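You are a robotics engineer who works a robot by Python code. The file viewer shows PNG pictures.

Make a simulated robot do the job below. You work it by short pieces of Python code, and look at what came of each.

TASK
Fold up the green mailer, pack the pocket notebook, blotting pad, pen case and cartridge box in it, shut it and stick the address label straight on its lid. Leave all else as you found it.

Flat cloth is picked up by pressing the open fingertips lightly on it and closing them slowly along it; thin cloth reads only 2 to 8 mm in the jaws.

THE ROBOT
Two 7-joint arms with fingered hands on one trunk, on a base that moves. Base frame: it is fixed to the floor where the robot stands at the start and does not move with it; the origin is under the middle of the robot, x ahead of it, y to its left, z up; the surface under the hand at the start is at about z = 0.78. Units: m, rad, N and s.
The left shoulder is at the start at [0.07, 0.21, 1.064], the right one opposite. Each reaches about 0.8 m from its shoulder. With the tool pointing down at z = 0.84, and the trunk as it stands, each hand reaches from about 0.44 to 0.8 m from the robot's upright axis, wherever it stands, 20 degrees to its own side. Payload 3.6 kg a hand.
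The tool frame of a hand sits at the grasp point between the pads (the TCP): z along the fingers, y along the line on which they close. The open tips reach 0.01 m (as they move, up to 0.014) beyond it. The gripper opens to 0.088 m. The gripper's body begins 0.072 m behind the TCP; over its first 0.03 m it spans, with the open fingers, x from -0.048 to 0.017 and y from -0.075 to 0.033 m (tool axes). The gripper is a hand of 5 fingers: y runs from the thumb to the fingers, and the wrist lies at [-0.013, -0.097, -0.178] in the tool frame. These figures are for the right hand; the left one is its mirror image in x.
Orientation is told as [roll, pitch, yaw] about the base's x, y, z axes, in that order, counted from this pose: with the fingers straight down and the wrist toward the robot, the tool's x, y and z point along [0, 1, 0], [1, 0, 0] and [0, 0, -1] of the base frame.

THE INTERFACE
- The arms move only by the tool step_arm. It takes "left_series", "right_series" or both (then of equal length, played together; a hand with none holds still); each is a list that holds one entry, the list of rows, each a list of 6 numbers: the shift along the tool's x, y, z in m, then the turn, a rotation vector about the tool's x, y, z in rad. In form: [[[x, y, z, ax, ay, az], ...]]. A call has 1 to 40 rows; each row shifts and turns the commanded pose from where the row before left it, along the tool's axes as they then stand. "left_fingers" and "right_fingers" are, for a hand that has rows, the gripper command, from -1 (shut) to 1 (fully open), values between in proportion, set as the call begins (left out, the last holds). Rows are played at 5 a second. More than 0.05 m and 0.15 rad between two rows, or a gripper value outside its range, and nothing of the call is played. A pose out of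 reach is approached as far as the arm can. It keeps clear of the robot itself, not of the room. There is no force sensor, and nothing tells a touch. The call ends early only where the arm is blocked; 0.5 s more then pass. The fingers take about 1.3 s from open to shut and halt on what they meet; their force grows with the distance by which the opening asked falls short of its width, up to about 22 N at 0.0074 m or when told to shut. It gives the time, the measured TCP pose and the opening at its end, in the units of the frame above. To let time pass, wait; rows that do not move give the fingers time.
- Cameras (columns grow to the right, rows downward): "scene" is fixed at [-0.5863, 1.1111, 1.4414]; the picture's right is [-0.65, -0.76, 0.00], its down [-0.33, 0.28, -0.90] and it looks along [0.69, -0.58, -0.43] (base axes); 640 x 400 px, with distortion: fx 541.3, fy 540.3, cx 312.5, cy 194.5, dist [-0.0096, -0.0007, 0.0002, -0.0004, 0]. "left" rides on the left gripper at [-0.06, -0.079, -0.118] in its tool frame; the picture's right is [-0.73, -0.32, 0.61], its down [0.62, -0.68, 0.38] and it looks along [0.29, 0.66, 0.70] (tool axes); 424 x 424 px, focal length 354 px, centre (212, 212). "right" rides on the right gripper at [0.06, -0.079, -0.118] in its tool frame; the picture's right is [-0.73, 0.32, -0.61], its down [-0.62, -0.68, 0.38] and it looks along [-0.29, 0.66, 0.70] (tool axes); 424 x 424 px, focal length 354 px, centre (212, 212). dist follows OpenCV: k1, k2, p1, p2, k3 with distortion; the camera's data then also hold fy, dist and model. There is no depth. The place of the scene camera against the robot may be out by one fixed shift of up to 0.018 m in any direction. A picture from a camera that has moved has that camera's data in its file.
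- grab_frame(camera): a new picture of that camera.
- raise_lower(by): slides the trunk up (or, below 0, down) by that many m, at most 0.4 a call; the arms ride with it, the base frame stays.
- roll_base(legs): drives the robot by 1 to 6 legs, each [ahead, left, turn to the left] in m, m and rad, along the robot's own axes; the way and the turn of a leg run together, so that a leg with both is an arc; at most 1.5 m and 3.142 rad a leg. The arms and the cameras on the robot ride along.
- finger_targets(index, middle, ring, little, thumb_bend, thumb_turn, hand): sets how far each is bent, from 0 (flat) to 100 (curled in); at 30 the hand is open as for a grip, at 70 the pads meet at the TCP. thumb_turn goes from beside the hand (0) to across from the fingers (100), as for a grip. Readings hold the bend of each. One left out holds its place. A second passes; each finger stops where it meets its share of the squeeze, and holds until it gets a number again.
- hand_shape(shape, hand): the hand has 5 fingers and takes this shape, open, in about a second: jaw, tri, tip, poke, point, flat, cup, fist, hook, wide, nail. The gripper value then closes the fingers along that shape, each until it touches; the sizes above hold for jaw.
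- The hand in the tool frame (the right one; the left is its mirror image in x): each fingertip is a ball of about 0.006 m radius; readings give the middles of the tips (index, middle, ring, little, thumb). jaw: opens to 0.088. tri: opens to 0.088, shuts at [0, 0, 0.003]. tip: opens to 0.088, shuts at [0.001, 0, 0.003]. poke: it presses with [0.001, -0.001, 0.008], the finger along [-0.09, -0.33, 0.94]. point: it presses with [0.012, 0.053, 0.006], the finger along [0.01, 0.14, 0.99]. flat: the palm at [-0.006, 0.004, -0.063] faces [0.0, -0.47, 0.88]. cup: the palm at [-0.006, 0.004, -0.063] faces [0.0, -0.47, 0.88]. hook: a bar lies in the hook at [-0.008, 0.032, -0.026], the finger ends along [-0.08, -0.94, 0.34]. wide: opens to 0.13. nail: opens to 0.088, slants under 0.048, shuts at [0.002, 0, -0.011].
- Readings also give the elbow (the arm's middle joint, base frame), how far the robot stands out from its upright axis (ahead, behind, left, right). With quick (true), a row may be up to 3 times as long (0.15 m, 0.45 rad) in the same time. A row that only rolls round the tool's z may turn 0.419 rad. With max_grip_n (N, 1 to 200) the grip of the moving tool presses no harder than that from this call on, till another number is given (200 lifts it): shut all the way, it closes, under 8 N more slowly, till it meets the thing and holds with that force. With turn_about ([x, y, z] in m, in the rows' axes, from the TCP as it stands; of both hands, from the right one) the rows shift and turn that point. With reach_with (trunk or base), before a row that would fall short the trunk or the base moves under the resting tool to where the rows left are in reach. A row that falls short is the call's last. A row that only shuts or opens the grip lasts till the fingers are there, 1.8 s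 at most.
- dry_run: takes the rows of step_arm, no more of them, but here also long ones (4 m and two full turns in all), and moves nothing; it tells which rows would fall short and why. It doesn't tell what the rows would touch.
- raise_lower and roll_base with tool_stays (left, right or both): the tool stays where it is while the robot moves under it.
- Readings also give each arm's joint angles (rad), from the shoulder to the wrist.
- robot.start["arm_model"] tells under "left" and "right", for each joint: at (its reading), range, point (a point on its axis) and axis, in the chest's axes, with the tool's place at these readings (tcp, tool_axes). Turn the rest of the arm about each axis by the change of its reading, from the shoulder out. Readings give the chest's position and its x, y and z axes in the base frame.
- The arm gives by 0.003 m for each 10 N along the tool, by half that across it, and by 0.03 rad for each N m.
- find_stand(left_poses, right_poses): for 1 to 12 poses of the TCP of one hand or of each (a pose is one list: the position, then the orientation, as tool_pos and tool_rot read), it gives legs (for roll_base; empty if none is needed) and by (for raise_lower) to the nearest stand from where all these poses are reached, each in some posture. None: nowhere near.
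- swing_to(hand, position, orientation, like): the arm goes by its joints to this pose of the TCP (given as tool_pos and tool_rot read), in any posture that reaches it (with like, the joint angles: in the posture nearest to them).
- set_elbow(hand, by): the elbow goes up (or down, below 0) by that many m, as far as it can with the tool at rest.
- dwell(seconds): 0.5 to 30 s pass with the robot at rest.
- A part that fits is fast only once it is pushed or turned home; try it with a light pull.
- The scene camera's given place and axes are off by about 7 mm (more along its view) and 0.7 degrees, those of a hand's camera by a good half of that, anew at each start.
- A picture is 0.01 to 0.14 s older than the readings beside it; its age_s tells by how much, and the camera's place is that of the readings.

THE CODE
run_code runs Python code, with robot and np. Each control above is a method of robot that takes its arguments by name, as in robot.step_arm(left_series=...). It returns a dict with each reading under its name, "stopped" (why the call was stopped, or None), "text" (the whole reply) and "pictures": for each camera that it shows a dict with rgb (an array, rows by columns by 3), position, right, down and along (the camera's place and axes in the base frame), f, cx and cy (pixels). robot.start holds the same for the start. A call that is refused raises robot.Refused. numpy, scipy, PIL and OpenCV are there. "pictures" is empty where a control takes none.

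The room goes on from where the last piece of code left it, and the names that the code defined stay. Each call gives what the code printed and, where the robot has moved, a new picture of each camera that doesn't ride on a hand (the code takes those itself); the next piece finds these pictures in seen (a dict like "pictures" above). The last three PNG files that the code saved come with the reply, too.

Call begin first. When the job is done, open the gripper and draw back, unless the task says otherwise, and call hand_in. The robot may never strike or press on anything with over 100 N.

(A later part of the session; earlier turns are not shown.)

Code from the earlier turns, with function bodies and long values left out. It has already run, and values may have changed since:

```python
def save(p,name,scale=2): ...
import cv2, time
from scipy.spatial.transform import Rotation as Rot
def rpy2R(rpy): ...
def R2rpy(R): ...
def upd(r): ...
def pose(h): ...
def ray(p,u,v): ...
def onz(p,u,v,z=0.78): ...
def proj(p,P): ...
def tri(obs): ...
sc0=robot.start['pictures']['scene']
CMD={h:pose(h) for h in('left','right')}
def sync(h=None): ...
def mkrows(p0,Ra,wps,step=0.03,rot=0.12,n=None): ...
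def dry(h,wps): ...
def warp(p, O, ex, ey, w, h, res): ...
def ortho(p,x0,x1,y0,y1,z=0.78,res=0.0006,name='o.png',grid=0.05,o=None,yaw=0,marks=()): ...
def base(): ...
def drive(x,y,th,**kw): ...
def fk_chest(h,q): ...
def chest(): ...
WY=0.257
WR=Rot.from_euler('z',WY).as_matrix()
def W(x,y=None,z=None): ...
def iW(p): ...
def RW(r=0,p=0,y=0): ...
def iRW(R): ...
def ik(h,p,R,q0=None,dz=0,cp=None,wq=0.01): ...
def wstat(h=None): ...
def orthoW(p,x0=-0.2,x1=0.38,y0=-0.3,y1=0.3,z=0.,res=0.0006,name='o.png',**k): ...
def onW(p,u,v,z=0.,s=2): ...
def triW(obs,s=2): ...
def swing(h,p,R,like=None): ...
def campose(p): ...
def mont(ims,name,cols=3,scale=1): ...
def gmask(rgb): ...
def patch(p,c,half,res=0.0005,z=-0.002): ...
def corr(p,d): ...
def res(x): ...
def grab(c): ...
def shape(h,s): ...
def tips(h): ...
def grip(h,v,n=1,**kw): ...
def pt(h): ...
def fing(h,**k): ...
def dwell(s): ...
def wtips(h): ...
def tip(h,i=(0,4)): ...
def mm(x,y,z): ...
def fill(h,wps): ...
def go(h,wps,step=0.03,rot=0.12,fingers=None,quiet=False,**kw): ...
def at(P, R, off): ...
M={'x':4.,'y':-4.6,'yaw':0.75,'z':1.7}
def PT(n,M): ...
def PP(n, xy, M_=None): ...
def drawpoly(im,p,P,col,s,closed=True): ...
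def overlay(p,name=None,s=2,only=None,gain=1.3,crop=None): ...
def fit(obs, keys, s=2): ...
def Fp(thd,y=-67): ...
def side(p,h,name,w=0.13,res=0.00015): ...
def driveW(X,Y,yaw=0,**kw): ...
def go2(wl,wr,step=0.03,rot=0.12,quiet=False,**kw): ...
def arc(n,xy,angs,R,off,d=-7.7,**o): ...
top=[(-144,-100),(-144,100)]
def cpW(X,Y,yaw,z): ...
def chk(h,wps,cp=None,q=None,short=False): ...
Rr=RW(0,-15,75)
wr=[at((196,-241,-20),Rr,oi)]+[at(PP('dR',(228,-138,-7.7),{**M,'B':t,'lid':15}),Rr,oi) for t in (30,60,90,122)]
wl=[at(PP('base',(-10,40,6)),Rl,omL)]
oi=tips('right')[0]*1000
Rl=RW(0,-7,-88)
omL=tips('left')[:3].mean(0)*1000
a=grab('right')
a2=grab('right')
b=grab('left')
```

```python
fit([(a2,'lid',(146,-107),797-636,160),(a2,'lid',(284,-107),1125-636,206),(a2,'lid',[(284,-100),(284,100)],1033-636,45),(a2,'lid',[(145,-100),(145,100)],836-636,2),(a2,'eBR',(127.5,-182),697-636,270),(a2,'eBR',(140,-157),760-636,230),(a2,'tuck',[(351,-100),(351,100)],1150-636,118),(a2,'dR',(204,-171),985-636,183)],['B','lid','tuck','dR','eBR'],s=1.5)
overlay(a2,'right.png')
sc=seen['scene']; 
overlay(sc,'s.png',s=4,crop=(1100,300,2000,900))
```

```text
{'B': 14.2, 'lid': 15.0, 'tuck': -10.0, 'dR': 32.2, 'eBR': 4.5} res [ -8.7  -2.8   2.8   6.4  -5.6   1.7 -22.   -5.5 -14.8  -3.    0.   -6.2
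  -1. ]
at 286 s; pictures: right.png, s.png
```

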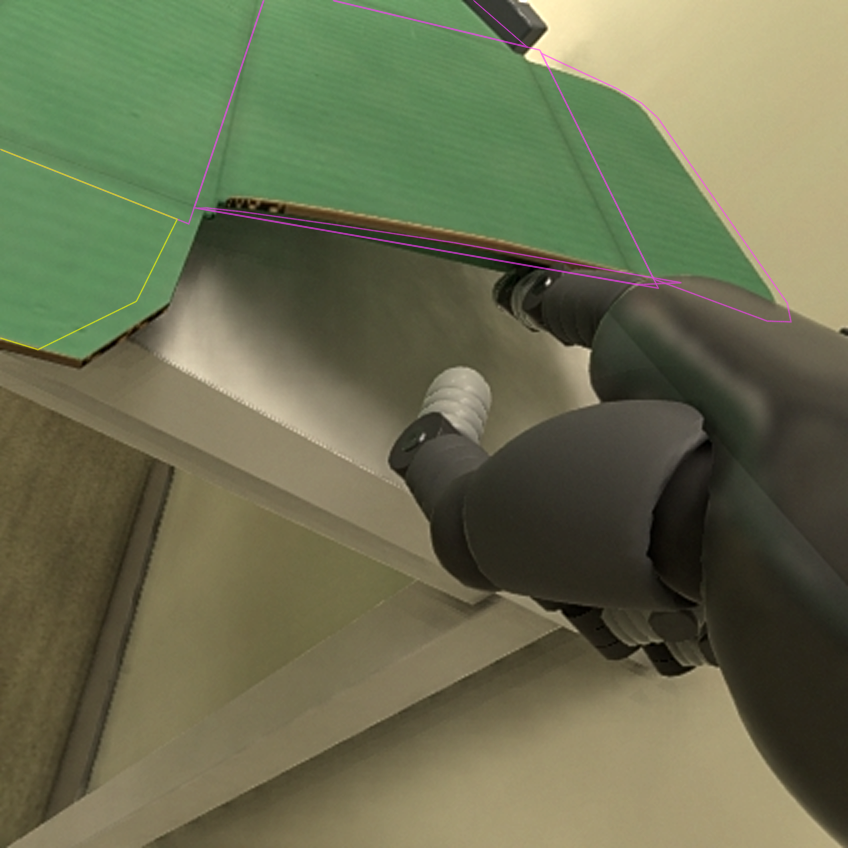

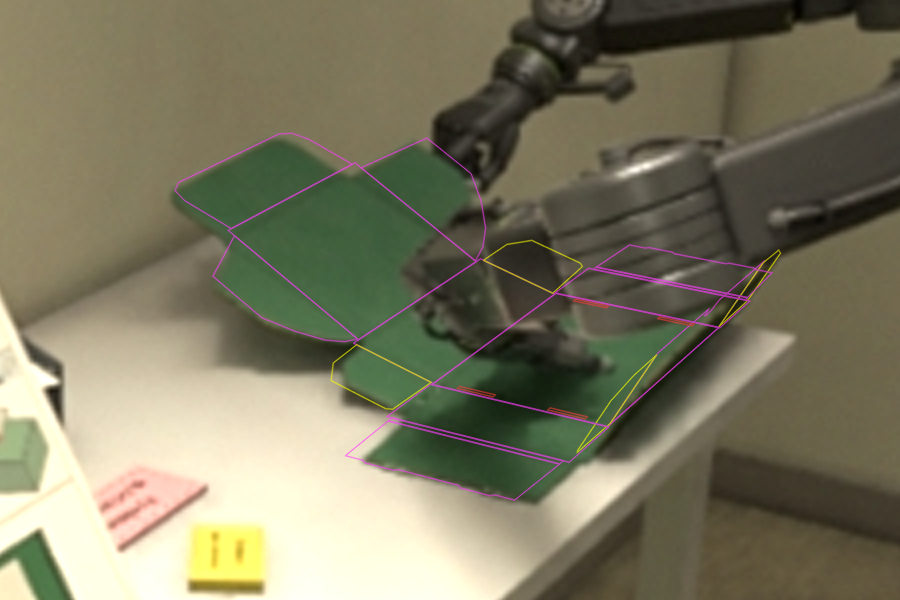

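```python
M['tuck']=0;M['eBR']=0
fit([(a2,'lid',(146,-107),797-636,160),(a2,'lid',(284,107),1029-636,42),(a2,'lid',[(284,-100),(284,100)],1123-636,204),(a2,'lid',[(145,-100),(145,100)],836-636,2),(a2,'eBR',(127.5,-182),697-636,270),(a2,'tuck',[(351,-100),(351,100)],1150-636,118),(a2,'dR',(204,-171),985-636,183),(b,'base',(37.5,111.7),1434-1272,473),(b,'base',(-37.5,111.7),1634-1272,301)],['x','y','yaw','B','lid','dR'],s=1.5)
def local(n,P,M_=None):
    R,t=PT(n,M if M_ is None else M_); return (np.array(P)-t)@R
print(local('lid',wtips('right')[0]*1000))
oi=tips('right')[0]*1000
c=local('lid',wtips('right')[0]*1000)
wps=[at(PP('lid',(c[0],c[1],min(c[2],-3)),{**M,'B':t,'lid':16}),RW(0,-15,75+min(t-20,40)*0.35),oi) for t in range(20,71,5)]
go('right',wps,step=0.007); tip('right',[0]); wstat('left')
M['B']=70;M['lid']=16;M['dR']=15
a=grab('right');b=grab('left');overlay(a,'right.png');overlay(b,'left.png')
```

```text
{'x': -38.9, 'y': -93.5, 'yaw': 3.8, 'B': 13.6, 'lid': 13.3, 'dR': 33.6} res [-0.2 -2.5  1.9 -2.7  4.7  3.4 -2.   4.7 -2.7  3.9  0.7  1.7  2.6  1.2
  1.2]
[ 228.1002 -140.1383   10.1817]
right W [  84.5 -296.4  120. ] [ -0.1 -14.8  88.9] err [0.6 0.4 1.8] [-0.2 -0.1 -0.1] q [1.433, 0.86, -1.499, 1.478, 2.297, -1.059, -1.18] w 0.0392
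right tips W [[75.2, -224.2, 159.8]]
left W [-50.2  19.2 -16.7] [  0.2  -8.1 -88. ] err [ 1.9 -1.8  3.7] [-1.1 -0.2  0. ] q [1.246, 1.164, -1.731, 1.948, 2.037, -0.689, -1.166] w 0.0314
at 292 s; pictures: scene, right.png, left.png
```

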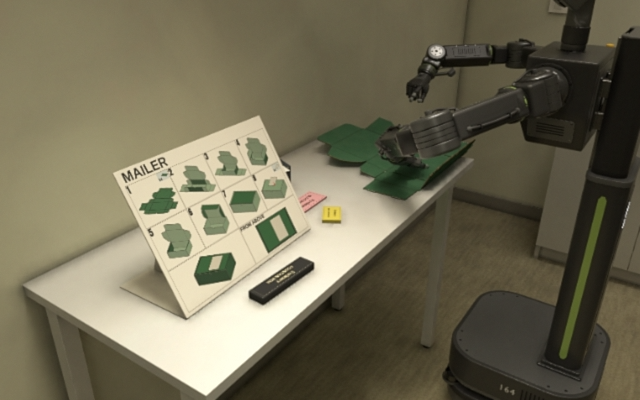

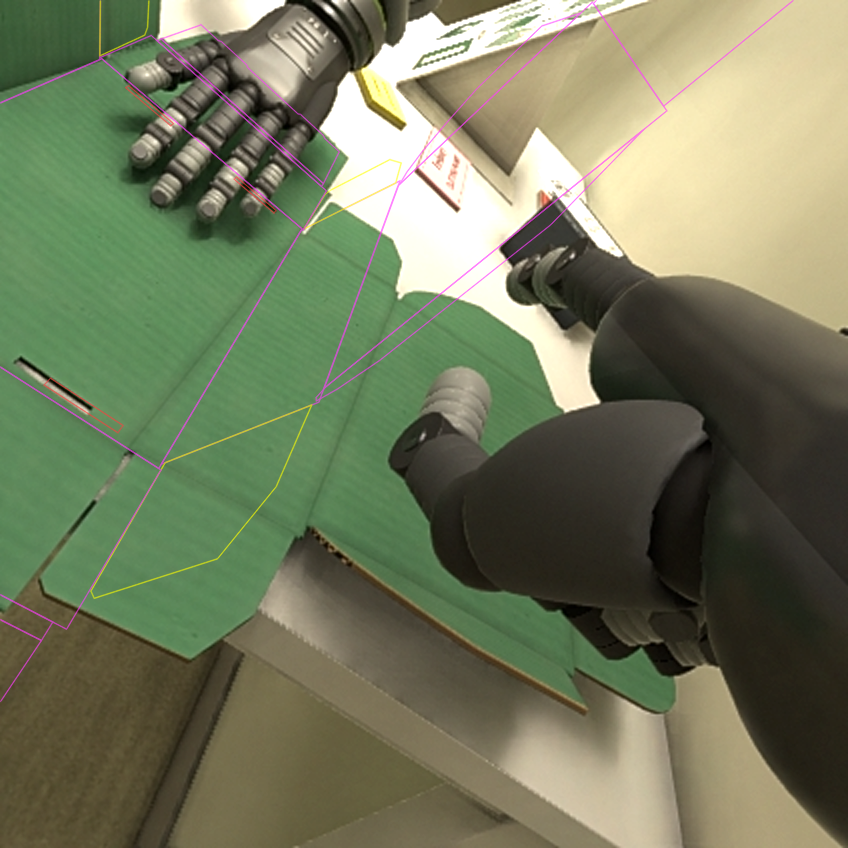

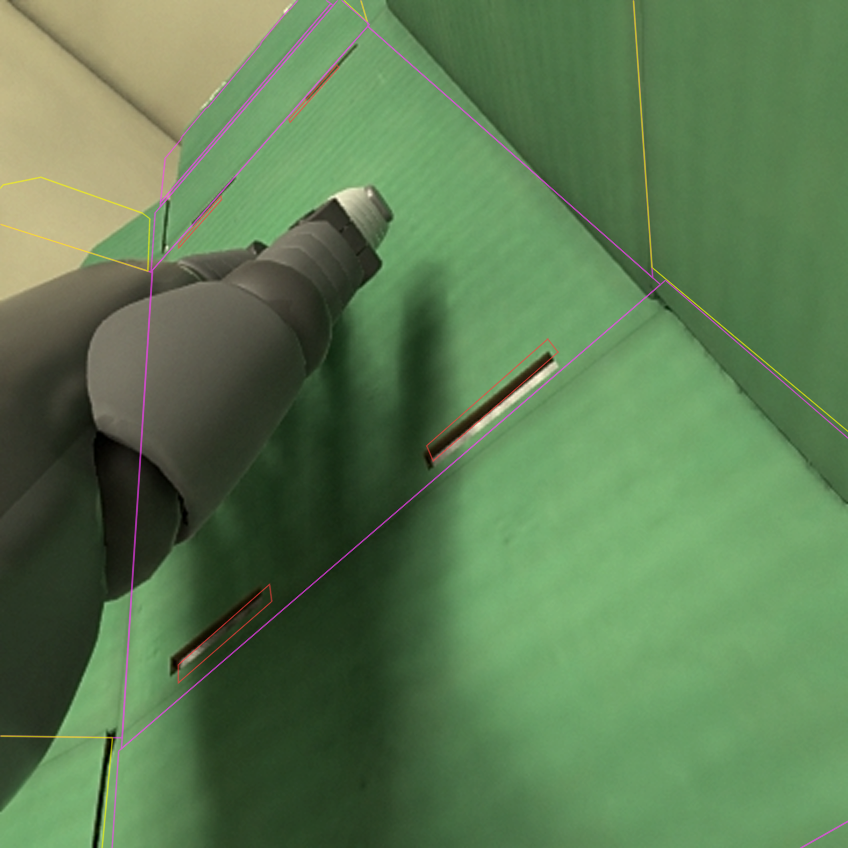

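```python
M.update(B=5,lid=10,dR=25)
fit([(a,'base',(52.5,-111.7),90,411),(a,'base',(22.5,-111.7),18,361),(a,'eBR',(127.5,-182),191,657),(a,'eBR',(79,-182),44,594),(a,'lid',(146,-107),303,534),(a,'lid',(146,107),398,299),(a,'dR',(255,-171),586,708),(a,'dR',(277,-107),574,672),(b,'base',(37.5,111.7),220,632),(b,'base',(-37.5,111.7),493,410),(b,'base',(-37.5,-111.7),333,72)],['x','y','yaw','B','lid','dR'])
go('left',at(PP('base',(0,40,70)),Rl,omL),step=0.02)
go('left',(mm(*PP('base',(-20,10,80))),RW(0,0,-90+M['yaw'])))
shape('left','jaw'); dwell(0.6)
go('left',(mm(*PP('base',(-22,-25,18))),None))
go('left',(mm(*PP('base',(-22,-25,4.5))),None),step=0.005); tip('left',range(5))
fing('right',index=0);pt('right'); oi=tips('right')[0]*1000
Rr=RW(0,-22,85)
P=PP('base',(205,-200,12)); print(P)
go('right',[at((150,-300,130),RW(0,-15,80),oi),at(P+[0,0,20],Rr,oi),at(P,Rr,oi)]); tip('right',[0,4])
a=grab('right');b=grab('left');overlay(a,'right.png');overlay(b,'left.png')
```

```text
{'x': -44.7, 'y': -92.8, 'yaw': 0.4, 'B': 10.1, 'lid': 1.8, 'dR': 36.7} res [-0.9  0.6 -1.5 -0.3 -0.1  3.6  0.4  0.2  1.7 -2.9 -1.   1.3  0.8  0.4
 -3.5 -4.4  0.1 -0.8 -1.   1.7  0.6  0.4]
left W [-54.6  21.9  49. ] [  0.1  -6.9 -87.9] err [ 1.6 -0.9 -0.6] [ 0.1 -0.1  0.1] q [1.367, 1.239, -1.663, 2.068, 2.009, -0.819, -0.997] w 0.0314
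left W [-63.4 -84.7  80. ] [ -0.1   0.1 -89.6] err [ 1.4 -1.7 -1.7] [0.1 0.1 0. ] q [1.51, 0.909, -1.689, 2.157, 1.686, -0.843, -0.41] w 0.0314
left W [ -66.2 -120.3   19. ] [  0.1  -0.1 -89.6] err [ 0.3 -2.4 -0.7] [-0.1 -0.1  0. ] q [1.384, 0.777, -1.754, 2.086, 1.482, -0.74, -0.309] w 0.0864
left W [ -65.1 -119.4   10.9] [  0.2  -1.1 -89.5] err [ 1.4 -1.4  4.7] [-1.1 -0.2  0.1] q [1.358, 0.782, -1.756, 2.072, 1.473, -0.71, -0.335] w 0.086
left tips W [[-69.5, -167.9, 9.5], [-55.9, -169.9, 9.6], [-41.8, -169.4, 12.0], [-28.0, -167.8, 28.7], [-65.8, -68.9, 8.4]]
fingers [2.0, 100.0, 100.0, 100.0, 99.0, 87.0] 0.0392 [[10.7, 79.8, -20.0], [-7.5, -5.9, -48.1], [-21.0, -8.1, -51.8], [-31.1, -8.0, -55.5], [14.7, 25.7, -22.1]]
[ 161.8319 -291.2297   13.7   ]
right W [ 167.9 -357.2  -16.5] [ -0.1 -21.7  85.1] err [ 1.2  1.2 18.2] [-0.3 -0.   0.1] q [1.246, 0.375, -1.763, 0.269, 2.841, -1.408, -1.915] w 0.0392
right tips W [[162.9, -289.8, 31.5], [154.6, -340.3, 13.5]]
at 302 s; pictures: scene, right.png, left.png
```

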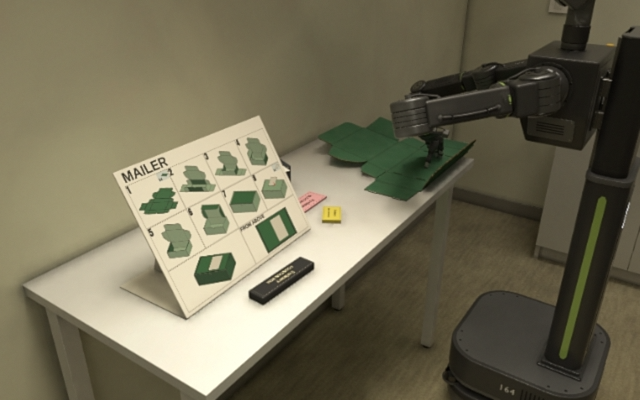

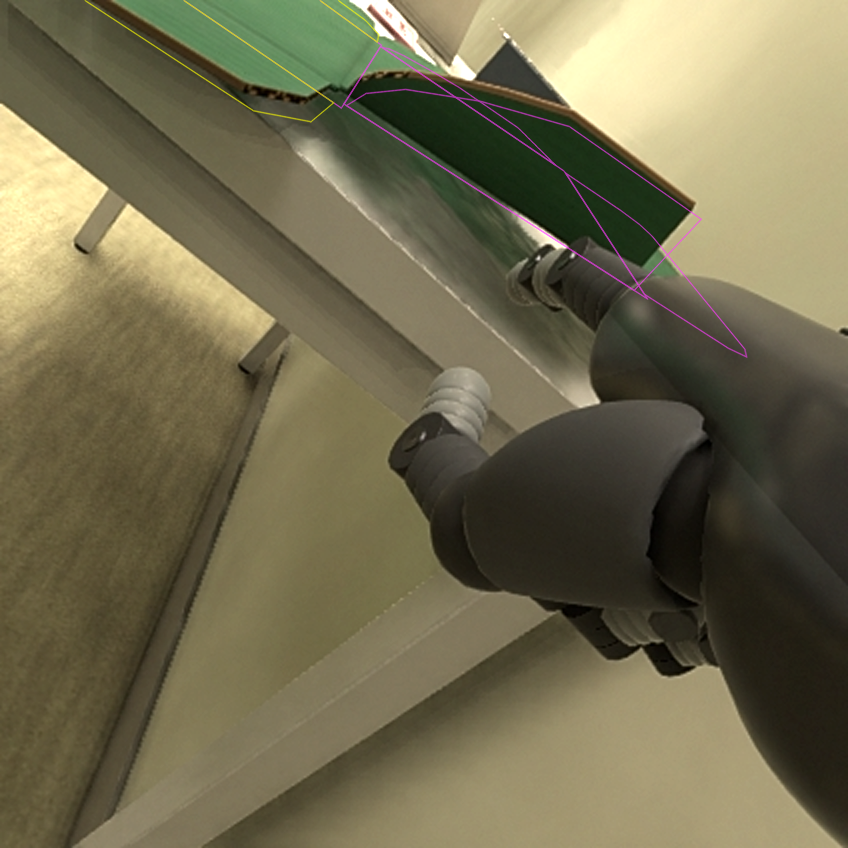

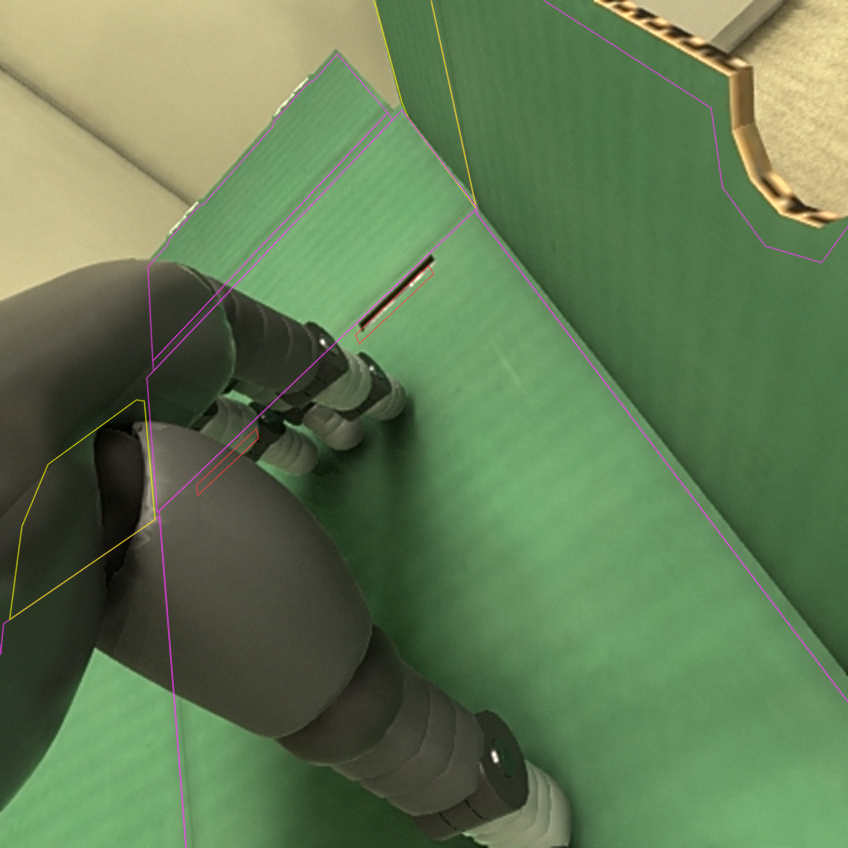

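```python
sc=seen['scene']
print('leg',iW(onz(sc0,427,346,0.0)),iW(onz(sc0,421,343,0.0)),iW(onz(sc0,433,344,0.0)))
M['B']=14
sync('right'); go('right',at((155,-292,45),RW(0,-18,75),oi))
def Bpath(angs,x=165,y=-92,yaw0=75,yaw1=95,lid=8):
    out=[]
    for t in angs:
        f=np.clip((t-20)/70,0,1.4)
        out.append(at(PP('lid',(x,y,-7.7),{**M,'B':t,'lid':lid}),RW(0,-18+f*30,yaw0+min(f,1)*(yaw1-yaw0)),oi))
    return out
wr=[at(PP('base',(195,-200,10)),RW(0,-18,75),oi),at(PP('base',(190,-92,10)),RW(0,-18,75),oi)]+Bpath((20,45,70,90,120))
for X,Y,z in [(-450,-155,310),(-450,-155,240),(-420,-200,280)]:
    print(X,Y,z); chk('right',wr,cpW(X,Y,0,z)); chk('left',[CMD['left']],cpW(X,Y,0,z))
```

```text
leg [-0.1034 -0.1837 -0.78  ] [-0.077  -0.1861 -0.78  ] [-0.1179 -0.2076 -0.78  ]
right W [ 146.3 -361.7    1.4] [ -0.1 -18.4  75. ] err [-1.   0.4  0.1] [ 0.4 -0.2 -0. ] q [1.307, 0.757, -1.724, 1.03, 2.665, -0.915, -1.614] w 0.0392
-450 -155 310
[ 144. -361.  -32.] [  0. -18.  75.] [ 0.94  0.67 -1.04  0.96  2.09 -1.09 -1.45] 0.000 0.000 m0.32 el [-166. -538.  172.] wr [ 118. -507.  107.]
[ 138. -253.  -32.] [  0. -18.  75.] [ 0.91  0.55 -1.03  1.14  1.88 -0.93 -1.19] 0.000 0.000 m0.49 el [-156. -506.  152.] wr [ 112. -399.  107.]
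[ 110. -254.  -14.] [  0. -18.  75.] [ 0.88  0.66 -1.05  1.36  1.84 -0.88 -1.06] 0.000 0.000 m0.54 el [-173. -534.  157.] wr [  84. -399.  125.]
[  98. -261.   35.] [-0. -7. 82.] [ 1.21  0.71 -1.38  1.43  1.92 -0.96 -0.95] 0.000 0.000 m0.45 el [-145. -546.  228.] wr [  94. -380.  199.]
[  74. -265.   73.] [ 0.  3. 89.] [ 1.5   0.71 -1.64  1.53  1.96 -1.04 -0.87] 0.000 0.000 m0.37 el [-131. -545.  290.] wr [  86. -351.  256.]
[  51. -265.   93.] [-0. 12. 95.] [ 1.68  0.67 -1.8   1.63  1.97 -1.09 -0.82] 0.000 0.000 m0.32 el [-125. -536.  332.] wr [  68. -322.  287.]
[   3. -264.  100.] [-0. 24. 95.] [ 1.86  0.62 -1.97  1.84  1.87 -1.1  -0.56] 0.000 0.000 m0.31 el [-125. -525.  375.] wr [  17. -279.  301.]
[ -67. -118.    6.] [  0.   0. -90.] [ 1.19  0.78 -1.56  2.06  1.43 -0.85 -0.36] 0.000 0.000 m0.46 el [-160.  249.  224.] wr [-55. -21. 184.]
-450 -155 240
[ 144. -361.  -32.] [  0. -18.  75.] [ 1.07  0.78 -1.12  1.13  2.13 -1.08 -1.29] 0.000 0.000 m0.33 el [-167. -563.  137.] wr [ 118. -507.  107.]
[ 138. -253.  -32.] [  0. -18.  75.] [ 1.04  0.64 -1.11  1.29  1.91 -0.93 -1.02] 0.000 0.000 m0.48 el [-149. -529.  119.] wr [ 112. -399.  107.]
[ 110. -254.  -14.] [  0. -18.  75.] [ 1.04  0.74 -1.12  1.48  1.88 -0.89 -0.91] 0.000 0.000 m0.52 el [-164. -554.  126.] wr [  84. -399.  125.]
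[  98. -261.   35.] [-0. -7. 82.] [ 1.4   0.75 -1.44  1.5   2.   -1.01 -0.86] 0.000 0.000 m0.41 el [-141. -555.  201.] wr [  94. -380.  199.]
[  74. -265.   73.] [ 0.  3. 89.] [ 1.69  0.71 -1.69  1.55  2.08 -1.11 -0.84] 0.000 0.000 m0.31 el [-132. -546.  266.] wr [  86. -351.  256.]
[  51. -265.   93.] [-0. 12. 95.] [ 1.87  0.66 -1.85  1.62  2.12 -1.16 -0.83] 0.000 0.000 m0.25 el [-132. -534.  308.] wr [  68. -322.  287.]
[   3. -264.  100.] [-0. 24. 95.] [ 2.05  0.61 -1.99  1.82  2.05 -1.17 -0.61] 0.000 0.000 m0.24 el [-140. -521.  353.] wr [  17. -279.  301.]
[ -67. -118.    6.] [  0.   0. -90.] [ 1.42  0.8  -1.6   2.13  1.59 -0.89 -0.3 ] 0.000 0.000 m0.38 el [-151.  254.  206.] wr [-55. -21. 184.]
-420 -200 280
[ 144. -361.  -32.] [  0. -18.  75.] [ 0.9   0.76 -1.03  1.31  1.98 -0.96 -1.19] 0.000 0.000 m0.45 el [-155. -606.  143.] wr [ 118. -507.  107.]
[ 138. -253.  -32.] [  0. -18.  75.] [ 0.92  0.59 -1.1   1.4   1.75 -0.83 -0.92] 0.000 0.000 m0.58 el [-130. -562.  128.] wr [ 112. -399.  107.]
[ 110. -254.  -14.] [  0. -18.  75.] [ 0.92  0.68 -1.12  1.58  1.7  -0.79 -0.79] 0.000 0.000 m0.62 el [-141. -585.  136.] wr [  84. -399.  125.]
[  98. -261.   35.] [-0. -7. 82.] [ 1.28  0.71 -1.41  1.62  1.82 -0.91 -0.71] 0.000 0.000 m0.51 el [-110. -590.  212.] wr [  94. -380.  199.]
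[  74. -265.   73.] [ 0.  3. 89.] [ 1.57  0.67 -1.65  1.68  1.91 -1.01 -0.67] 0.000 0.000 m0.40 el [ -94. -581.  278.] wr [  86. -351.  256.]
[  51. -265.   93.] [-0. 12. 95.] [ 1.76  0.61 -1.8   1.74  1.96 -1.07 -0.64] 0.000 0.000 m0.35 el [ -89. -566.  324.] wr [  68. -322.  287.]
[   3. -264.  100.] [-0. 24. 95.] [ 1.95  0.53 -1.95  1.91  1.92 -1.09 -0.4 ] 0.000 0.000 m0.33 el [ -89. -543.  372.] wr [  17. -279.  301.]
[ -67. -118.    6.] [  0.   0. -90.] [ 1.23  0.98 -1.54  2.24  1.5  -0.88 -0.39] 0.000 0.000 m0.28 el [-167.  247.  217.] wr [-55. -21. 184.]
at 303 s; pictures: scene
```

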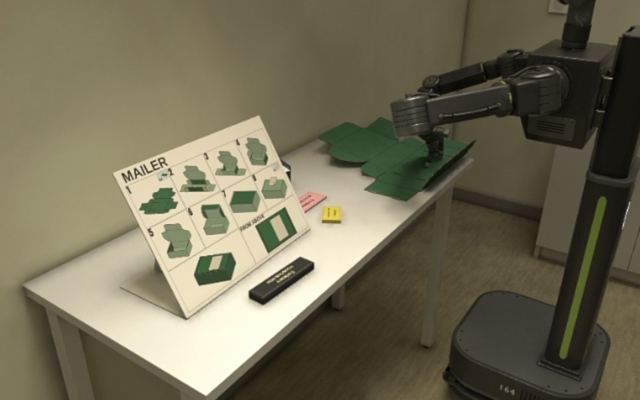

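```python
Rr=RW(0,-10,75)
go('right',[at(PP('base',(176,-190,11)),Rr,oi),at(PP('base',(172,-130,11)),Rr,oi)],step=0.01); tip('right',[0,4])
a0=grab('right')
go('right',[at(PP('base',(170,-99,11)),Rr,oi)],step=0.006); tip('right',[0,4])
def Bp(t,x,y,pitch,yaw,lid=6): return at(PP('lid',(x,y,-7.7),{**M,'B':t,'lid':lid}),RW(0,pitch,yaw),oi)
go('right',[Bp(16,168,-98,-10,75),Bp(22,167,-96,-10,76),Bp(30,166,-94,-9,78),Bp(38,165,-93,-8,80),Bp(45,165,-92,-7,82)],step=0.005); tip('right',[0,4])
M['B']=45;M['lid']=6
a=grab('right');b=grab('left')
mont([cv2.resize(a0['rgb'],None,fx=1.5,fy=1.5),overlay(a,s=1.5),overlay(b,s=1.5)],'m.png')
```

```text
right W [ 117.5 -296.9  -21.1] [ -0.  -10.5  74.8] err [-1.7 -0.1 -0.2] [ 0.5 -0.1 -0.2] q [1.314, 0.735, -1.735, 1.295, 2.32, -0.7, -1.244] w 0.0392
right tips W [[126.7, -221.9, 13.1], [108.9, -272.6, 5.3]]
right W [ 116.9 -266.5  -20.4] [ -0.  -10.5  74.8] err [-0.  -0.6  0.5] [ 0.5 -0.1 -0.2] q [1.349, 0.681, -1.792, 1.318, 2.318, -0.632, -1.187] w 0.0389
right tips W [[126.8, -192.4, 12.9], [108.3, -242.1, 6.0]]
right W [  98.  -263.5   33.9] [ 0.3 -7.  81.3] err [-0.2 -2.2 -0.5] [ 0.1  0.3 -0.7] q [1.541, 0.716, -1.871, 1.456, 2.293, -0.742, -1.091] w 0.0361
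right tips W [[99.2, -189.1, 59.1], [87.0, -238.7, 59.1]]
at 311 s; pictures: scene, m.png
```

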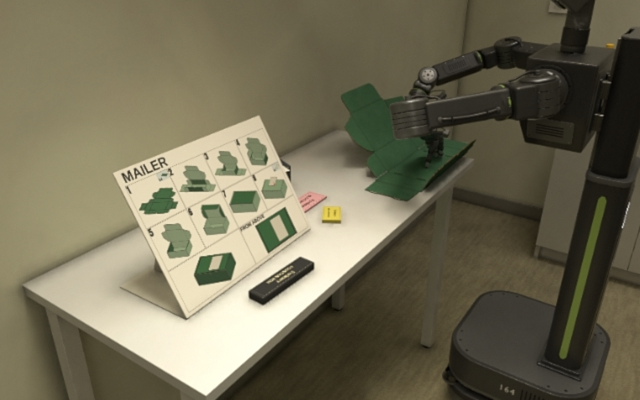

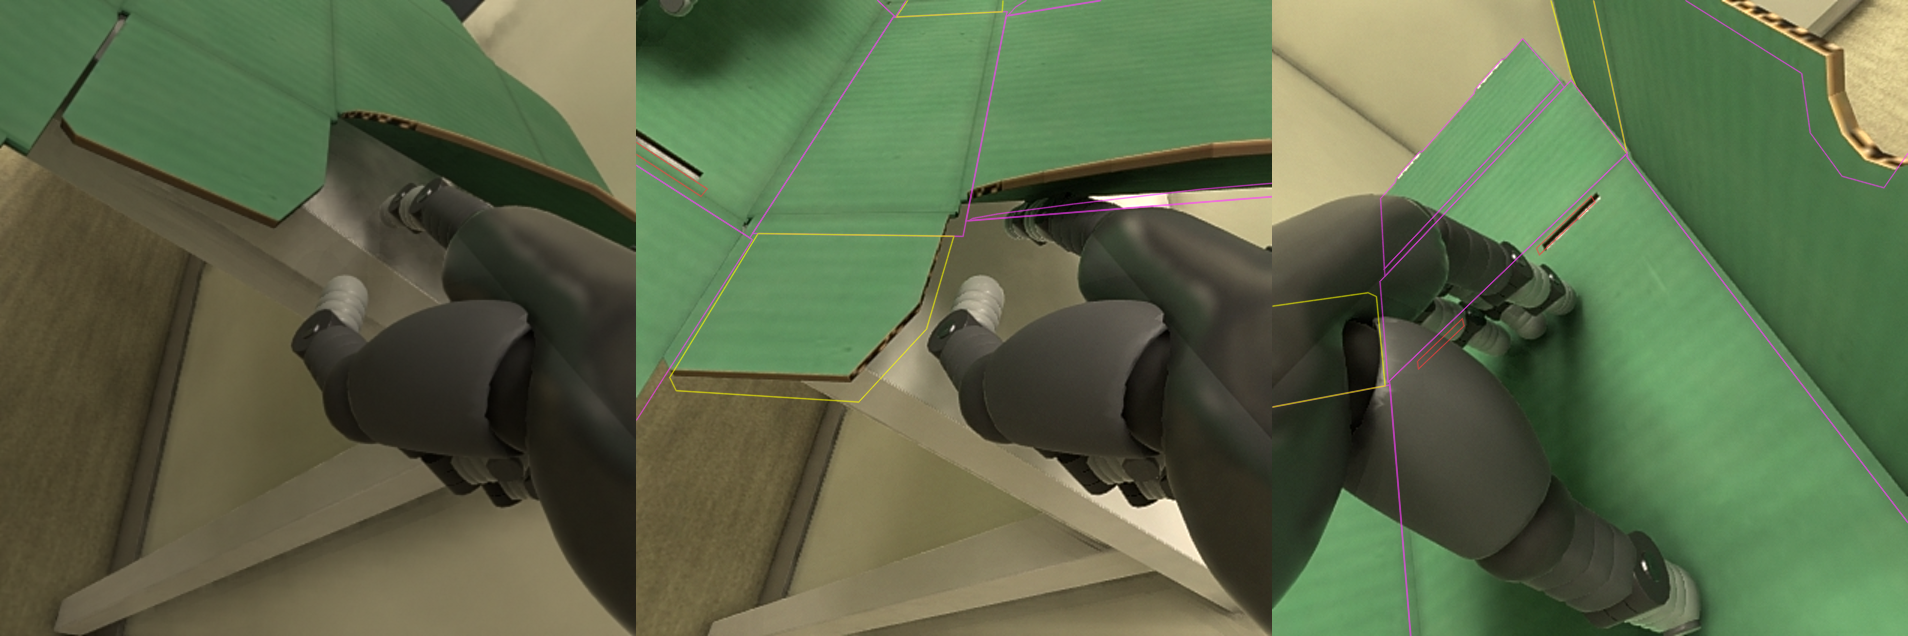

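```python
M['y']+=3
go('right',[Bp(t,164,-90,-7+(t-45)*0.4,82+(t-45)*0.28) for t in range(50,91,5)],step=0.005); tip('right',[0,4]); wstat('left')
M['B']=90
a=grab('right');b=grab('left');overlay(a,'right.png');overlay(b,'left.png')
```

```text
right W [  49.8 -260.6   92.2] [-0.1 10.7 94.1] err [-1.1 -0.4  2.2] [ 0.3 -0.  -0.5] q [1.819, 0.649, -1.995, 1.646, 2.114, -0.962, -0.874] w 0.0384
right tips W [[35.1, -181.6, 95.1], [33.0, -232.4, 109.2]]
left W [ -66.5 -120.    11.7] [  0.3  -1.1 -89.7] err [ 0.  -2.1  5.5] [-1.1 -0.4 -0.2] q [1.393, 0.782, -1.777, 2.08, 1.494, -0.703, -0.333] w 0.0797
at 318 s; pictures: scene, right.png, left.png
```

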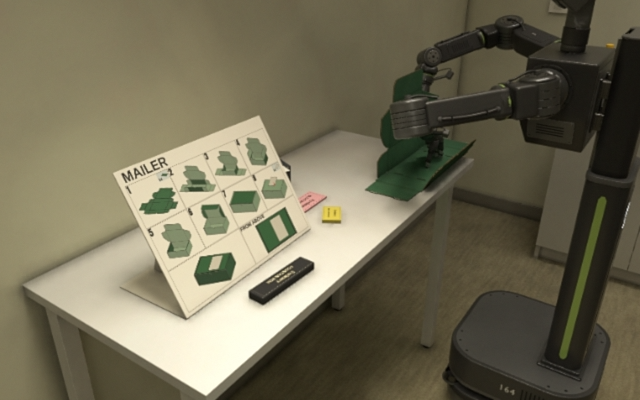

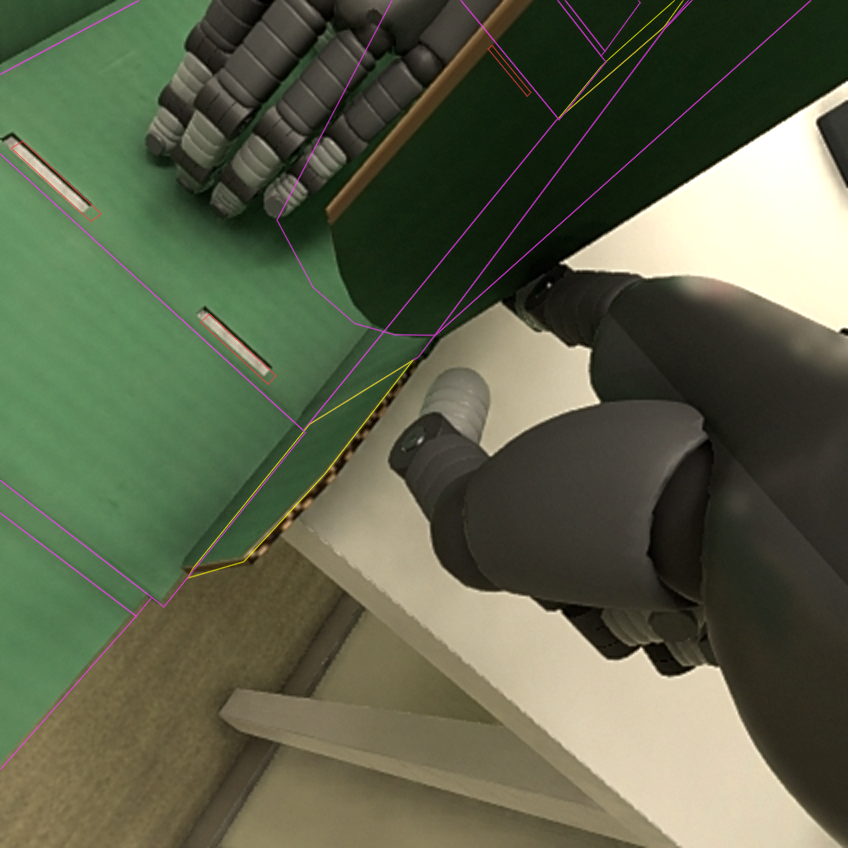

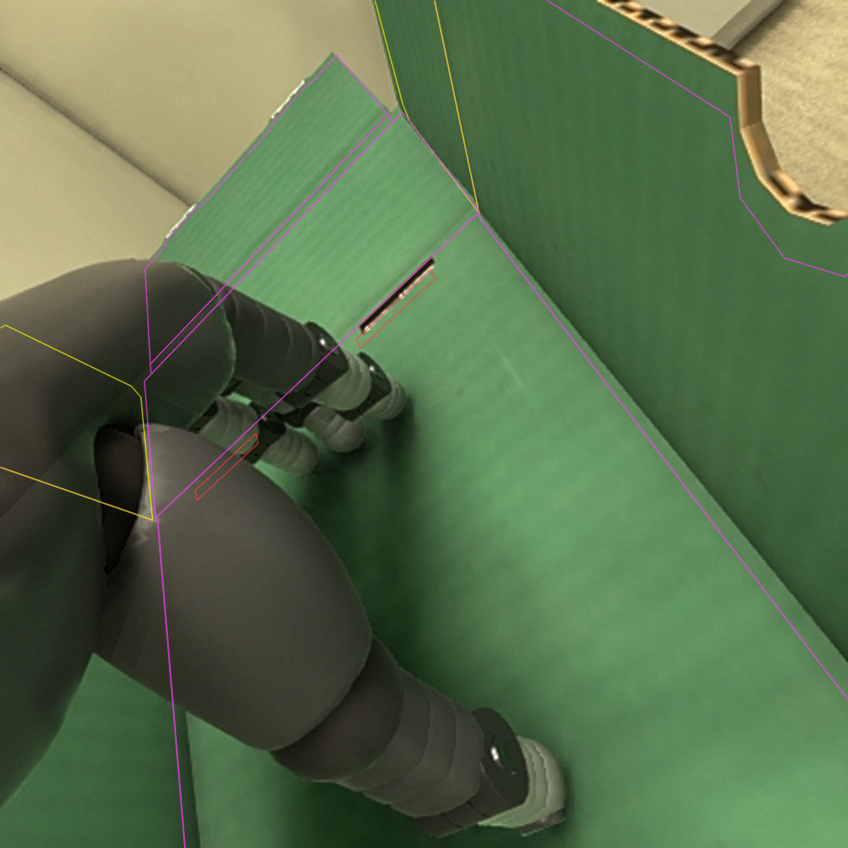

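```python
go('right',[Bp(t,164,-90,-7+(t-45)*0.4,82+(t-45)*0.28) for t in range(85,44,-10)]+[Bp(42,164,-150,-5,80),at(PP('base',(120,-260,110)),RW(0,0,80),oi)],step=0.012)
go('left',[(mm(*PP('base',(-25,-25,60))),None),(mm(*PP('base',(-50,20,130))),RW(0,0,-75))],step=0.02)
shape('left','flat')
M['B']=55;M['lid']=0
a=grab('right');b=grab('left');overlay(a,'right.png');overlay(b,'left.png')
def Fq(t,y=-80,yaw=-35): return at(PP('F',(-130,y,-7.7),{**M,'F':t}),RW(0,5,yaw),omL)
def Bq(t,y=-88): return at(PP('B',(134,y,-7.7),{**M,'B':t}),RW(0,np.interp(t,[50,90,125],[-5,12,30]),np.interp(t,[50,90,125],[98,102,102])),oi)
omL=np.array([9.3,89,-16.5])
for X,Y,z in [(-520,-150,310),(-560,-150,310),(-520,-200,310)]:
    print(X,Y,z); chk('right',[Bq(t) for t in(50,90,125)],cpW(X,Y,0,z)); chk('left',[Fq(t) for t in(55,90,125)],cpW(X,Y,0,z))
```

```text
right W [  70.8 -431.3   91.1] [-0.1 -0.5 79.9] err [-3.2 -1.9 -0.6] [ 0.4 -0.1 -0.1] q [1.649, 1.061, -1.822, 1.496, 2.231, -1.066, -1.185] w 0.0419
left W [-93.5 -70.8 131.9] [  0.1   0.1 -75.1] err [ 1.4 -0.6  0.2] [ 0.1 -0.  -0.1] q [1.644, 1.04, -1.658, 2.396, 1.538, -0.883, 0.061] w 0.0857
-520 -150 310
[  95. -252.   17.] [ 0. -5. 98.] [ 1.34  0.29 -1.51  0.61  2.19 -1.32 -1.56] 0.000 0.000 m0.10 el [-157. -423.  243.] wr [ 123. -361.  186.]
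[  63. -255.   61.] [ -0.  12. 102.] [ 1.58  0.41 -1.8   1.07  2.11 -1.22 -1.25] 0.000 0.000 m0.20 el [-159. -458.  307.] wr [  88. -309.  255.]
[  26. -253.   79.] [ -0.  30. 102.] [ 1.79  0.36 -2.02  1.35  1.97 -1.19 -0.92] 0.000 0.000 m0.23 el [-160. -446.  362.] wr [  37. -245.  282.]
[-235. -127.   36.] [  0.   5. -35.] [ 1.8   0.36 -2.18  2.51  0.7  -1.14  1.8 ] 0.012 0.045 m0.00 el [-161.  145.  364.] wr [-278.  -82.  221.]
[-203. -126.   51.] [  0.   5. -35.] [ 1.81  0.48 -2.12  2.51  0.72 -1.12  1.68] 0.000 0.000 m0.00 el [-173.  178.  365.] wr [-262.  -70.  237.]
[-168. -126.   45.] [  0.   5. -35.] [ 1.72  0.55 -2.05  2.4   0.76 -1.09  1.5 ] 0.000 0.000 m0.11 el [-179.  198.  339.] wr [-227.  -69.  231.]
-560 -150 310
[  95. -252.   17.] [ 0. -5. 98.] [ 1.35  0.09 -1.37  0.2   2.08 -1.4  -1.73] 0.013 0.066 m0.02 el [-190. -362.  249.] wr [  97. -361.  191.]
[  63. -255.   61.] [ -0.  12. 102.] [ 1.54  0.23 -1.77  0.66  2.15 -1.34 -1.43] 0.000 0.000 m0.07 el [-187. -403.  295.] wr [  87. -309.  255.]
[  26. -253.   79.] [ -0.  30. 102.] [ 1.74  0.26 -2.01  1.09  2.02 -1.25 -1.07] 0.000 0.000 m0.17 el [-191. -417.  348.] wr [  37. -245.  282.]
[-235. -127.   36.] [  0.   5. -35.] [ 1.73  0.5  -2.11  2.47  0.68 -1.13  1.63] 0.000 0.000 m0.04 el [-212.  184.  342.] wr [-294.  -70.  222.]
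[-203. -126.   51.] [  0.   5. -35.] [ 1.74  0.56 -2.03  2.39  0.79 -1.08  1.47] 0.000 0.000 m0.12 el [-220.  200.  344.] wr [-262.  -70.  237.]
[-168. -126.   45.] [  0.   5. -35.] [ 1.66  0.6  -1.96  2.27  0.83 -1.05  1.31] 0.000 0.000 m0.24 el [-223.  208.  323.] wr [-227.  -69.  231.]
-520 -200 310
[  95. -252.   17.] [ 0. -5. 98.] [ 1.33  0.19 -1.47  0.57  2.14 -1.28 -1.5 ] 0.000 0.000 m0.13 el [-153. -442.  240.] wr [ 123. -361.  186.]
[  63. -255.   61.] [ -0.  12. 102.] [ 1.57  0.29 -1.78  1.01  2.09 -1.21 -1.19] 0.000 0.000 m0.21 el [-150. -474.  303.] wr [  87. -309.  255.]
[  26. -253.   79.] [ -0.  30. 102.] [ 1.77  0.23 -2.    1.26  1.98 -1.19 -0.87] 0.000 0.000 m0.22 el [-151. -457.  358.] wr [  37. -245.  282.]
[-235. -127.   36.] [  0.   5. -35.] [ 1.65  0.69 -2.07  2.51  0.76 -1.12  1.42] 0.027 0.108 m0.00 el [-198.  183.  317.] wr [-251.  -87.  218.]
[-203. -126.   51.] [  0.   5. -35.] [ 1.68  0.76 -2.03  2.51  0.8  -1.11  1.35] 0.014 0.056 m0.00 el [-211.  200.  326.] wr [-240.  -77.  236.]
[-168. -126.   45.] [  0.   5. -35.] [ 1.61  0.81 -1.96  2.48  0.75 -1.11  1.28] 0.000 0.000 m0.04 el [-221.  213.  308.] wr [-227.  -69.  231.]
at 328 s; pictures: scene, right.png, left.png
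```

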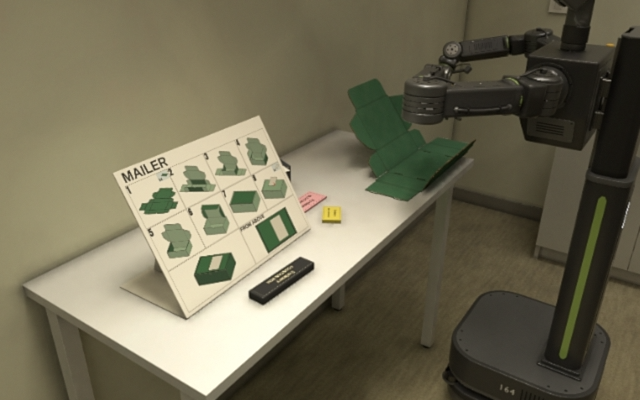

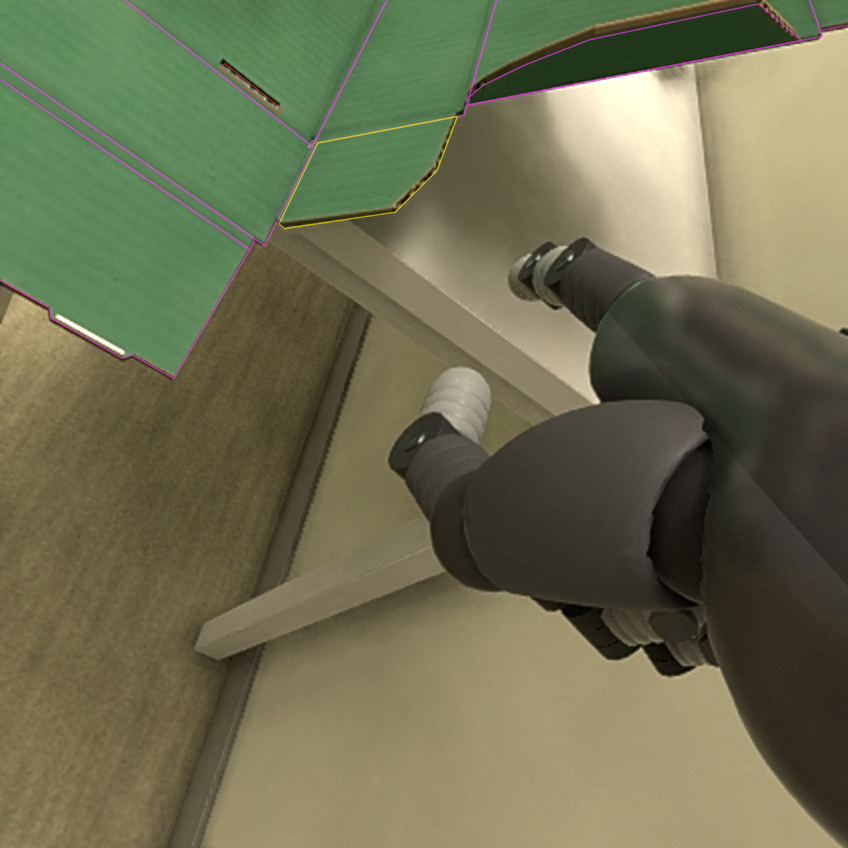

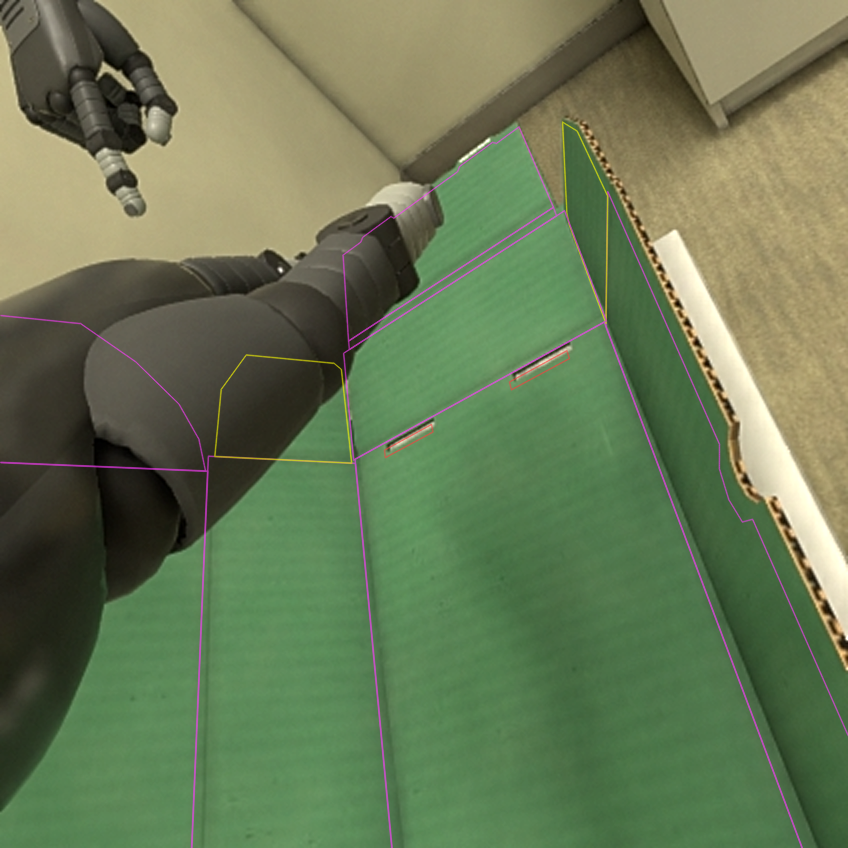

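```python
fit([(a,'base',(37.5,-111.7),251,83),(a,'eBR',(127.5,-182),397,210),(a,'iR',(66,-268.5),174,378),(a,'lid',(284,-107),820,36),(a,'dR',(255,-171),762,2),(b,'base',(37.5,-111.7),411,437),(b,'base',(-37.5,-111.7),542,362),(b,'F',(-144,11),770,500),(b,'F',top,845,668),(b,'base',[(72,-100),(72,100)],399,845)],['x','y','yaw','B','lid','dR','F'])
orL=np.array([27.5,82,-20])
def Fq(t,y=-80,yaw=-50): return at(PP('F',(-128,y,-7.7),{**M,'F':t}),RW(0,5,yaw),orL)
for X,Y,yw,z in [(-510,-170,20,310),(-520,-200,25,340)]:
    print(X,Y,z); chk('right',[Bq(t) for t in(45,90,125)],cpW(X,Y,yw,z)); chk('left',[Fq(t) for t in(45,90,125)],cpW(X,Y,yw,z))
```

```text
{'x': -48.0, 'y': -91.2, 'yaw': 1.3, 'B': 55.5, 'lid': -1.6, 'dR': 37.4, 'F': 63.1} res [-1.3  2.  -1.8 -0.3  0.6  1.  -1.   0.3 -1.7  0.  -0.5  0.7 -0.8  1.7
 -1.   0.8  1.3  0.4]
-510 -170 310
[  97. -252.   13.] [ 0. -5. 98.] [ 1.18  0.98 -1.38  1.28  2.12 -1.1  -1.31] 0.000 0.000 m0.31 el [-121. -509.  241.] wr [ 125. -361.  182.]
[  61. -255.   61.] [ -0.  12. 102.] [ 1.59  1.02 -1.77  1.57  1.95 -1.13 -1.  ] 0.000 0.000 m0.28 el [-116. -515.  307.] wr [  86. -309.  255.]
[  24. -253.   79.] [ -0.  30. 102.] [ 1.87  0.91 -2.07  1.78  1.78 -1.19 -0.65] 0.000 0.000 m0.22 el [-106. -491.  359.] wr [  35. -246.  282.]
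[-238. -128.   23.] [  0.   5. -50.] [ 1.53  0.34 -1.95  2.37  0.76 -1.    1.05] 0.000 0.000 m0.14 el [-265.  224.  287.] wr [-280.  -57.  209.]
[-201. -127.   45.] [  0.   5. -50.] [ 1.58  0.35 -1.88  2.27  0.93 -0.95  0.91] 0.000 0.000 m0.24 el [-265.  226.  304.] wr [-243.  -57.  231.]
[-167. -126.   39.] [  0.   5. -50.] [ 1.52  0.35 -1.83  2.15  1.   -0.93  0.77] 0.000 0.000 m0.37 el [-264.  224.  290.] wr [-209.  -56.  225.]
-520 -200 340
[  97. -252.   13.] [ 0. -5. 98.] [ 1.04  1.   -1.26  1.26  2.07 -1.06 -1.31] 0.000 0.000 m0.36 el [-115. -514.  252.] wr [ 125. -361.  182.]
[  61. -255.   61.] [ -0.  12. 102.] [ 1.46  1.07 -1.69  1.57  1.88 -1.09 -0.96] 0.000 0.000 m0.33 el [-105. -522.  317.] wr [  86. -309.  255.]
[  24. -253.   79.] [ -0.  30. 102.] [ 1.77  0.96 -2.02  1.77  1.7  -1.17 -0.6 ] 0.000 0.000 m0.24 el [ -92. -496.  366.] wr [  35. -246.  282.]
[-238. -128.   23.] [  0.   5. -50.] [ 1.34  0.41 -1.87  2.27  0.78 -0.97  0.76] 0.000 0.000 m0.25 el [-331.  225.  266.] wr [-280.  -57.  209.]
[-201. -127.   45.] [  0.   5. -50.] [ 1.42  0.38 -1.82  2.17  0.94 -0.93  0.66] 0.000 0.000 m0.34 el [-319.  220.  289.] wr [-243.  -57.  230.]
[-167. -126.   39.] [  0.   5. -50.] [ 1.38  0.35 -1.78  2.04  1.01 -0.91  0.54] 0.000 0.000 m0.48 el [-315.  212.  280.] wr [-209.  -56.  225.]
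at 328 s; pictures: none, as the robot has not moved
```

```python
go('left',(mm(-150,-40,140),RW(0,5,-55)))
driveW(-510,-180,20,tool_stays='both'); wstat(); sync()
fing('left',index=0,middle=0,ring=0,little=15); dwell(0.5); pt('left'); orL=tips('left')[2]*1000
p,R=Fq(48)
go('left',[(p+[0,0,0.07],R),(p,R)],step=0.02); tip('left',range(5))
p,R=Bq(40)
go('right',[(p+WR@[0.02,-0.11,0.02],RW(0,-5,92)),(p+WR@[0.005,-0.05,0],R),(p,R)],step=0.015); tip('right',[0,4])
a=grab('right');b=grab('left');overlay(a,'right.png');overlay(b,'left.png')
```

```text
left W [-116.1  -58.8  134.4] [ -0.1   2.3 -66.7] err [ 33.9 -18.8  -5.6] [ -2.4  -1.2 -11.7] q [1.672, 1.091, -1.656, 2.517, 1.417, -0.953, 0.323] w 0.0
base [-0.0207 -0.3853  0.607 ] None
robot W [-508. -183.] 20.05352282957881
left W [-115.9  -57.4  133.6] [ -0.4   2.3 -66.5] err [ 34.1 -17.4  -6.4] [ -2.6  -1.  -11.4] q [1.616, 0.581, -1.611, 1.997, 1.674, -0.935, -0.122] w 0.0
right W [  73.4 -430.5   89.9] [-0.1 -0.5 80.2] err [-0.6 -1.2 -1.8] [ 0.4 -0.1  0.2] q [1.634, 1.471, -1.777, 1.527, 2.189, -1.108, -1.182] w 0.0403
fingers [0.0, 1.0, 1.0, 13.0, 70.0, 0.0] 0.0309 [[-9.9, 81.2, -20.2], [8.2, 88.2, -16.4], [27.5, 81.9, -19.8], [42.9, 57.2, -22.9], [-34.5, 47.3, -39.2]]
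left W [-234.8 -129.1   26.3] [ -0.1   4.9 -49.8] err [ 1.1 -1.4  0.7] [-0.1  0.   0.2] q [1.424, 0.412, -1.85, 2.396, 0.78, -1.075, 0.944] w 0.0309
left tips W [[-189.1, -198.6, 39.5], [-171.0, -192.0, 35.0], [-160.1, -175.0, 38.9], [-164.0, -146.4, 44.1], [-228.6, -189.8, 61.4]]
right W [  97.6 -251.3   10.5] [ 0.2 -5.3 97.7] err [-2.2  0.5  1.7] [ 0.3  0.2 -0.2] q [1.429, 0.977, -1.791, 1.299, 2.367, -0.956, -1.408] w 0.0403
right tips W [[76.9, -175.2, 38.8], [80.0, -229.9, 34.9]]
at 344 s; pictures: scene, right.png, left.png
```

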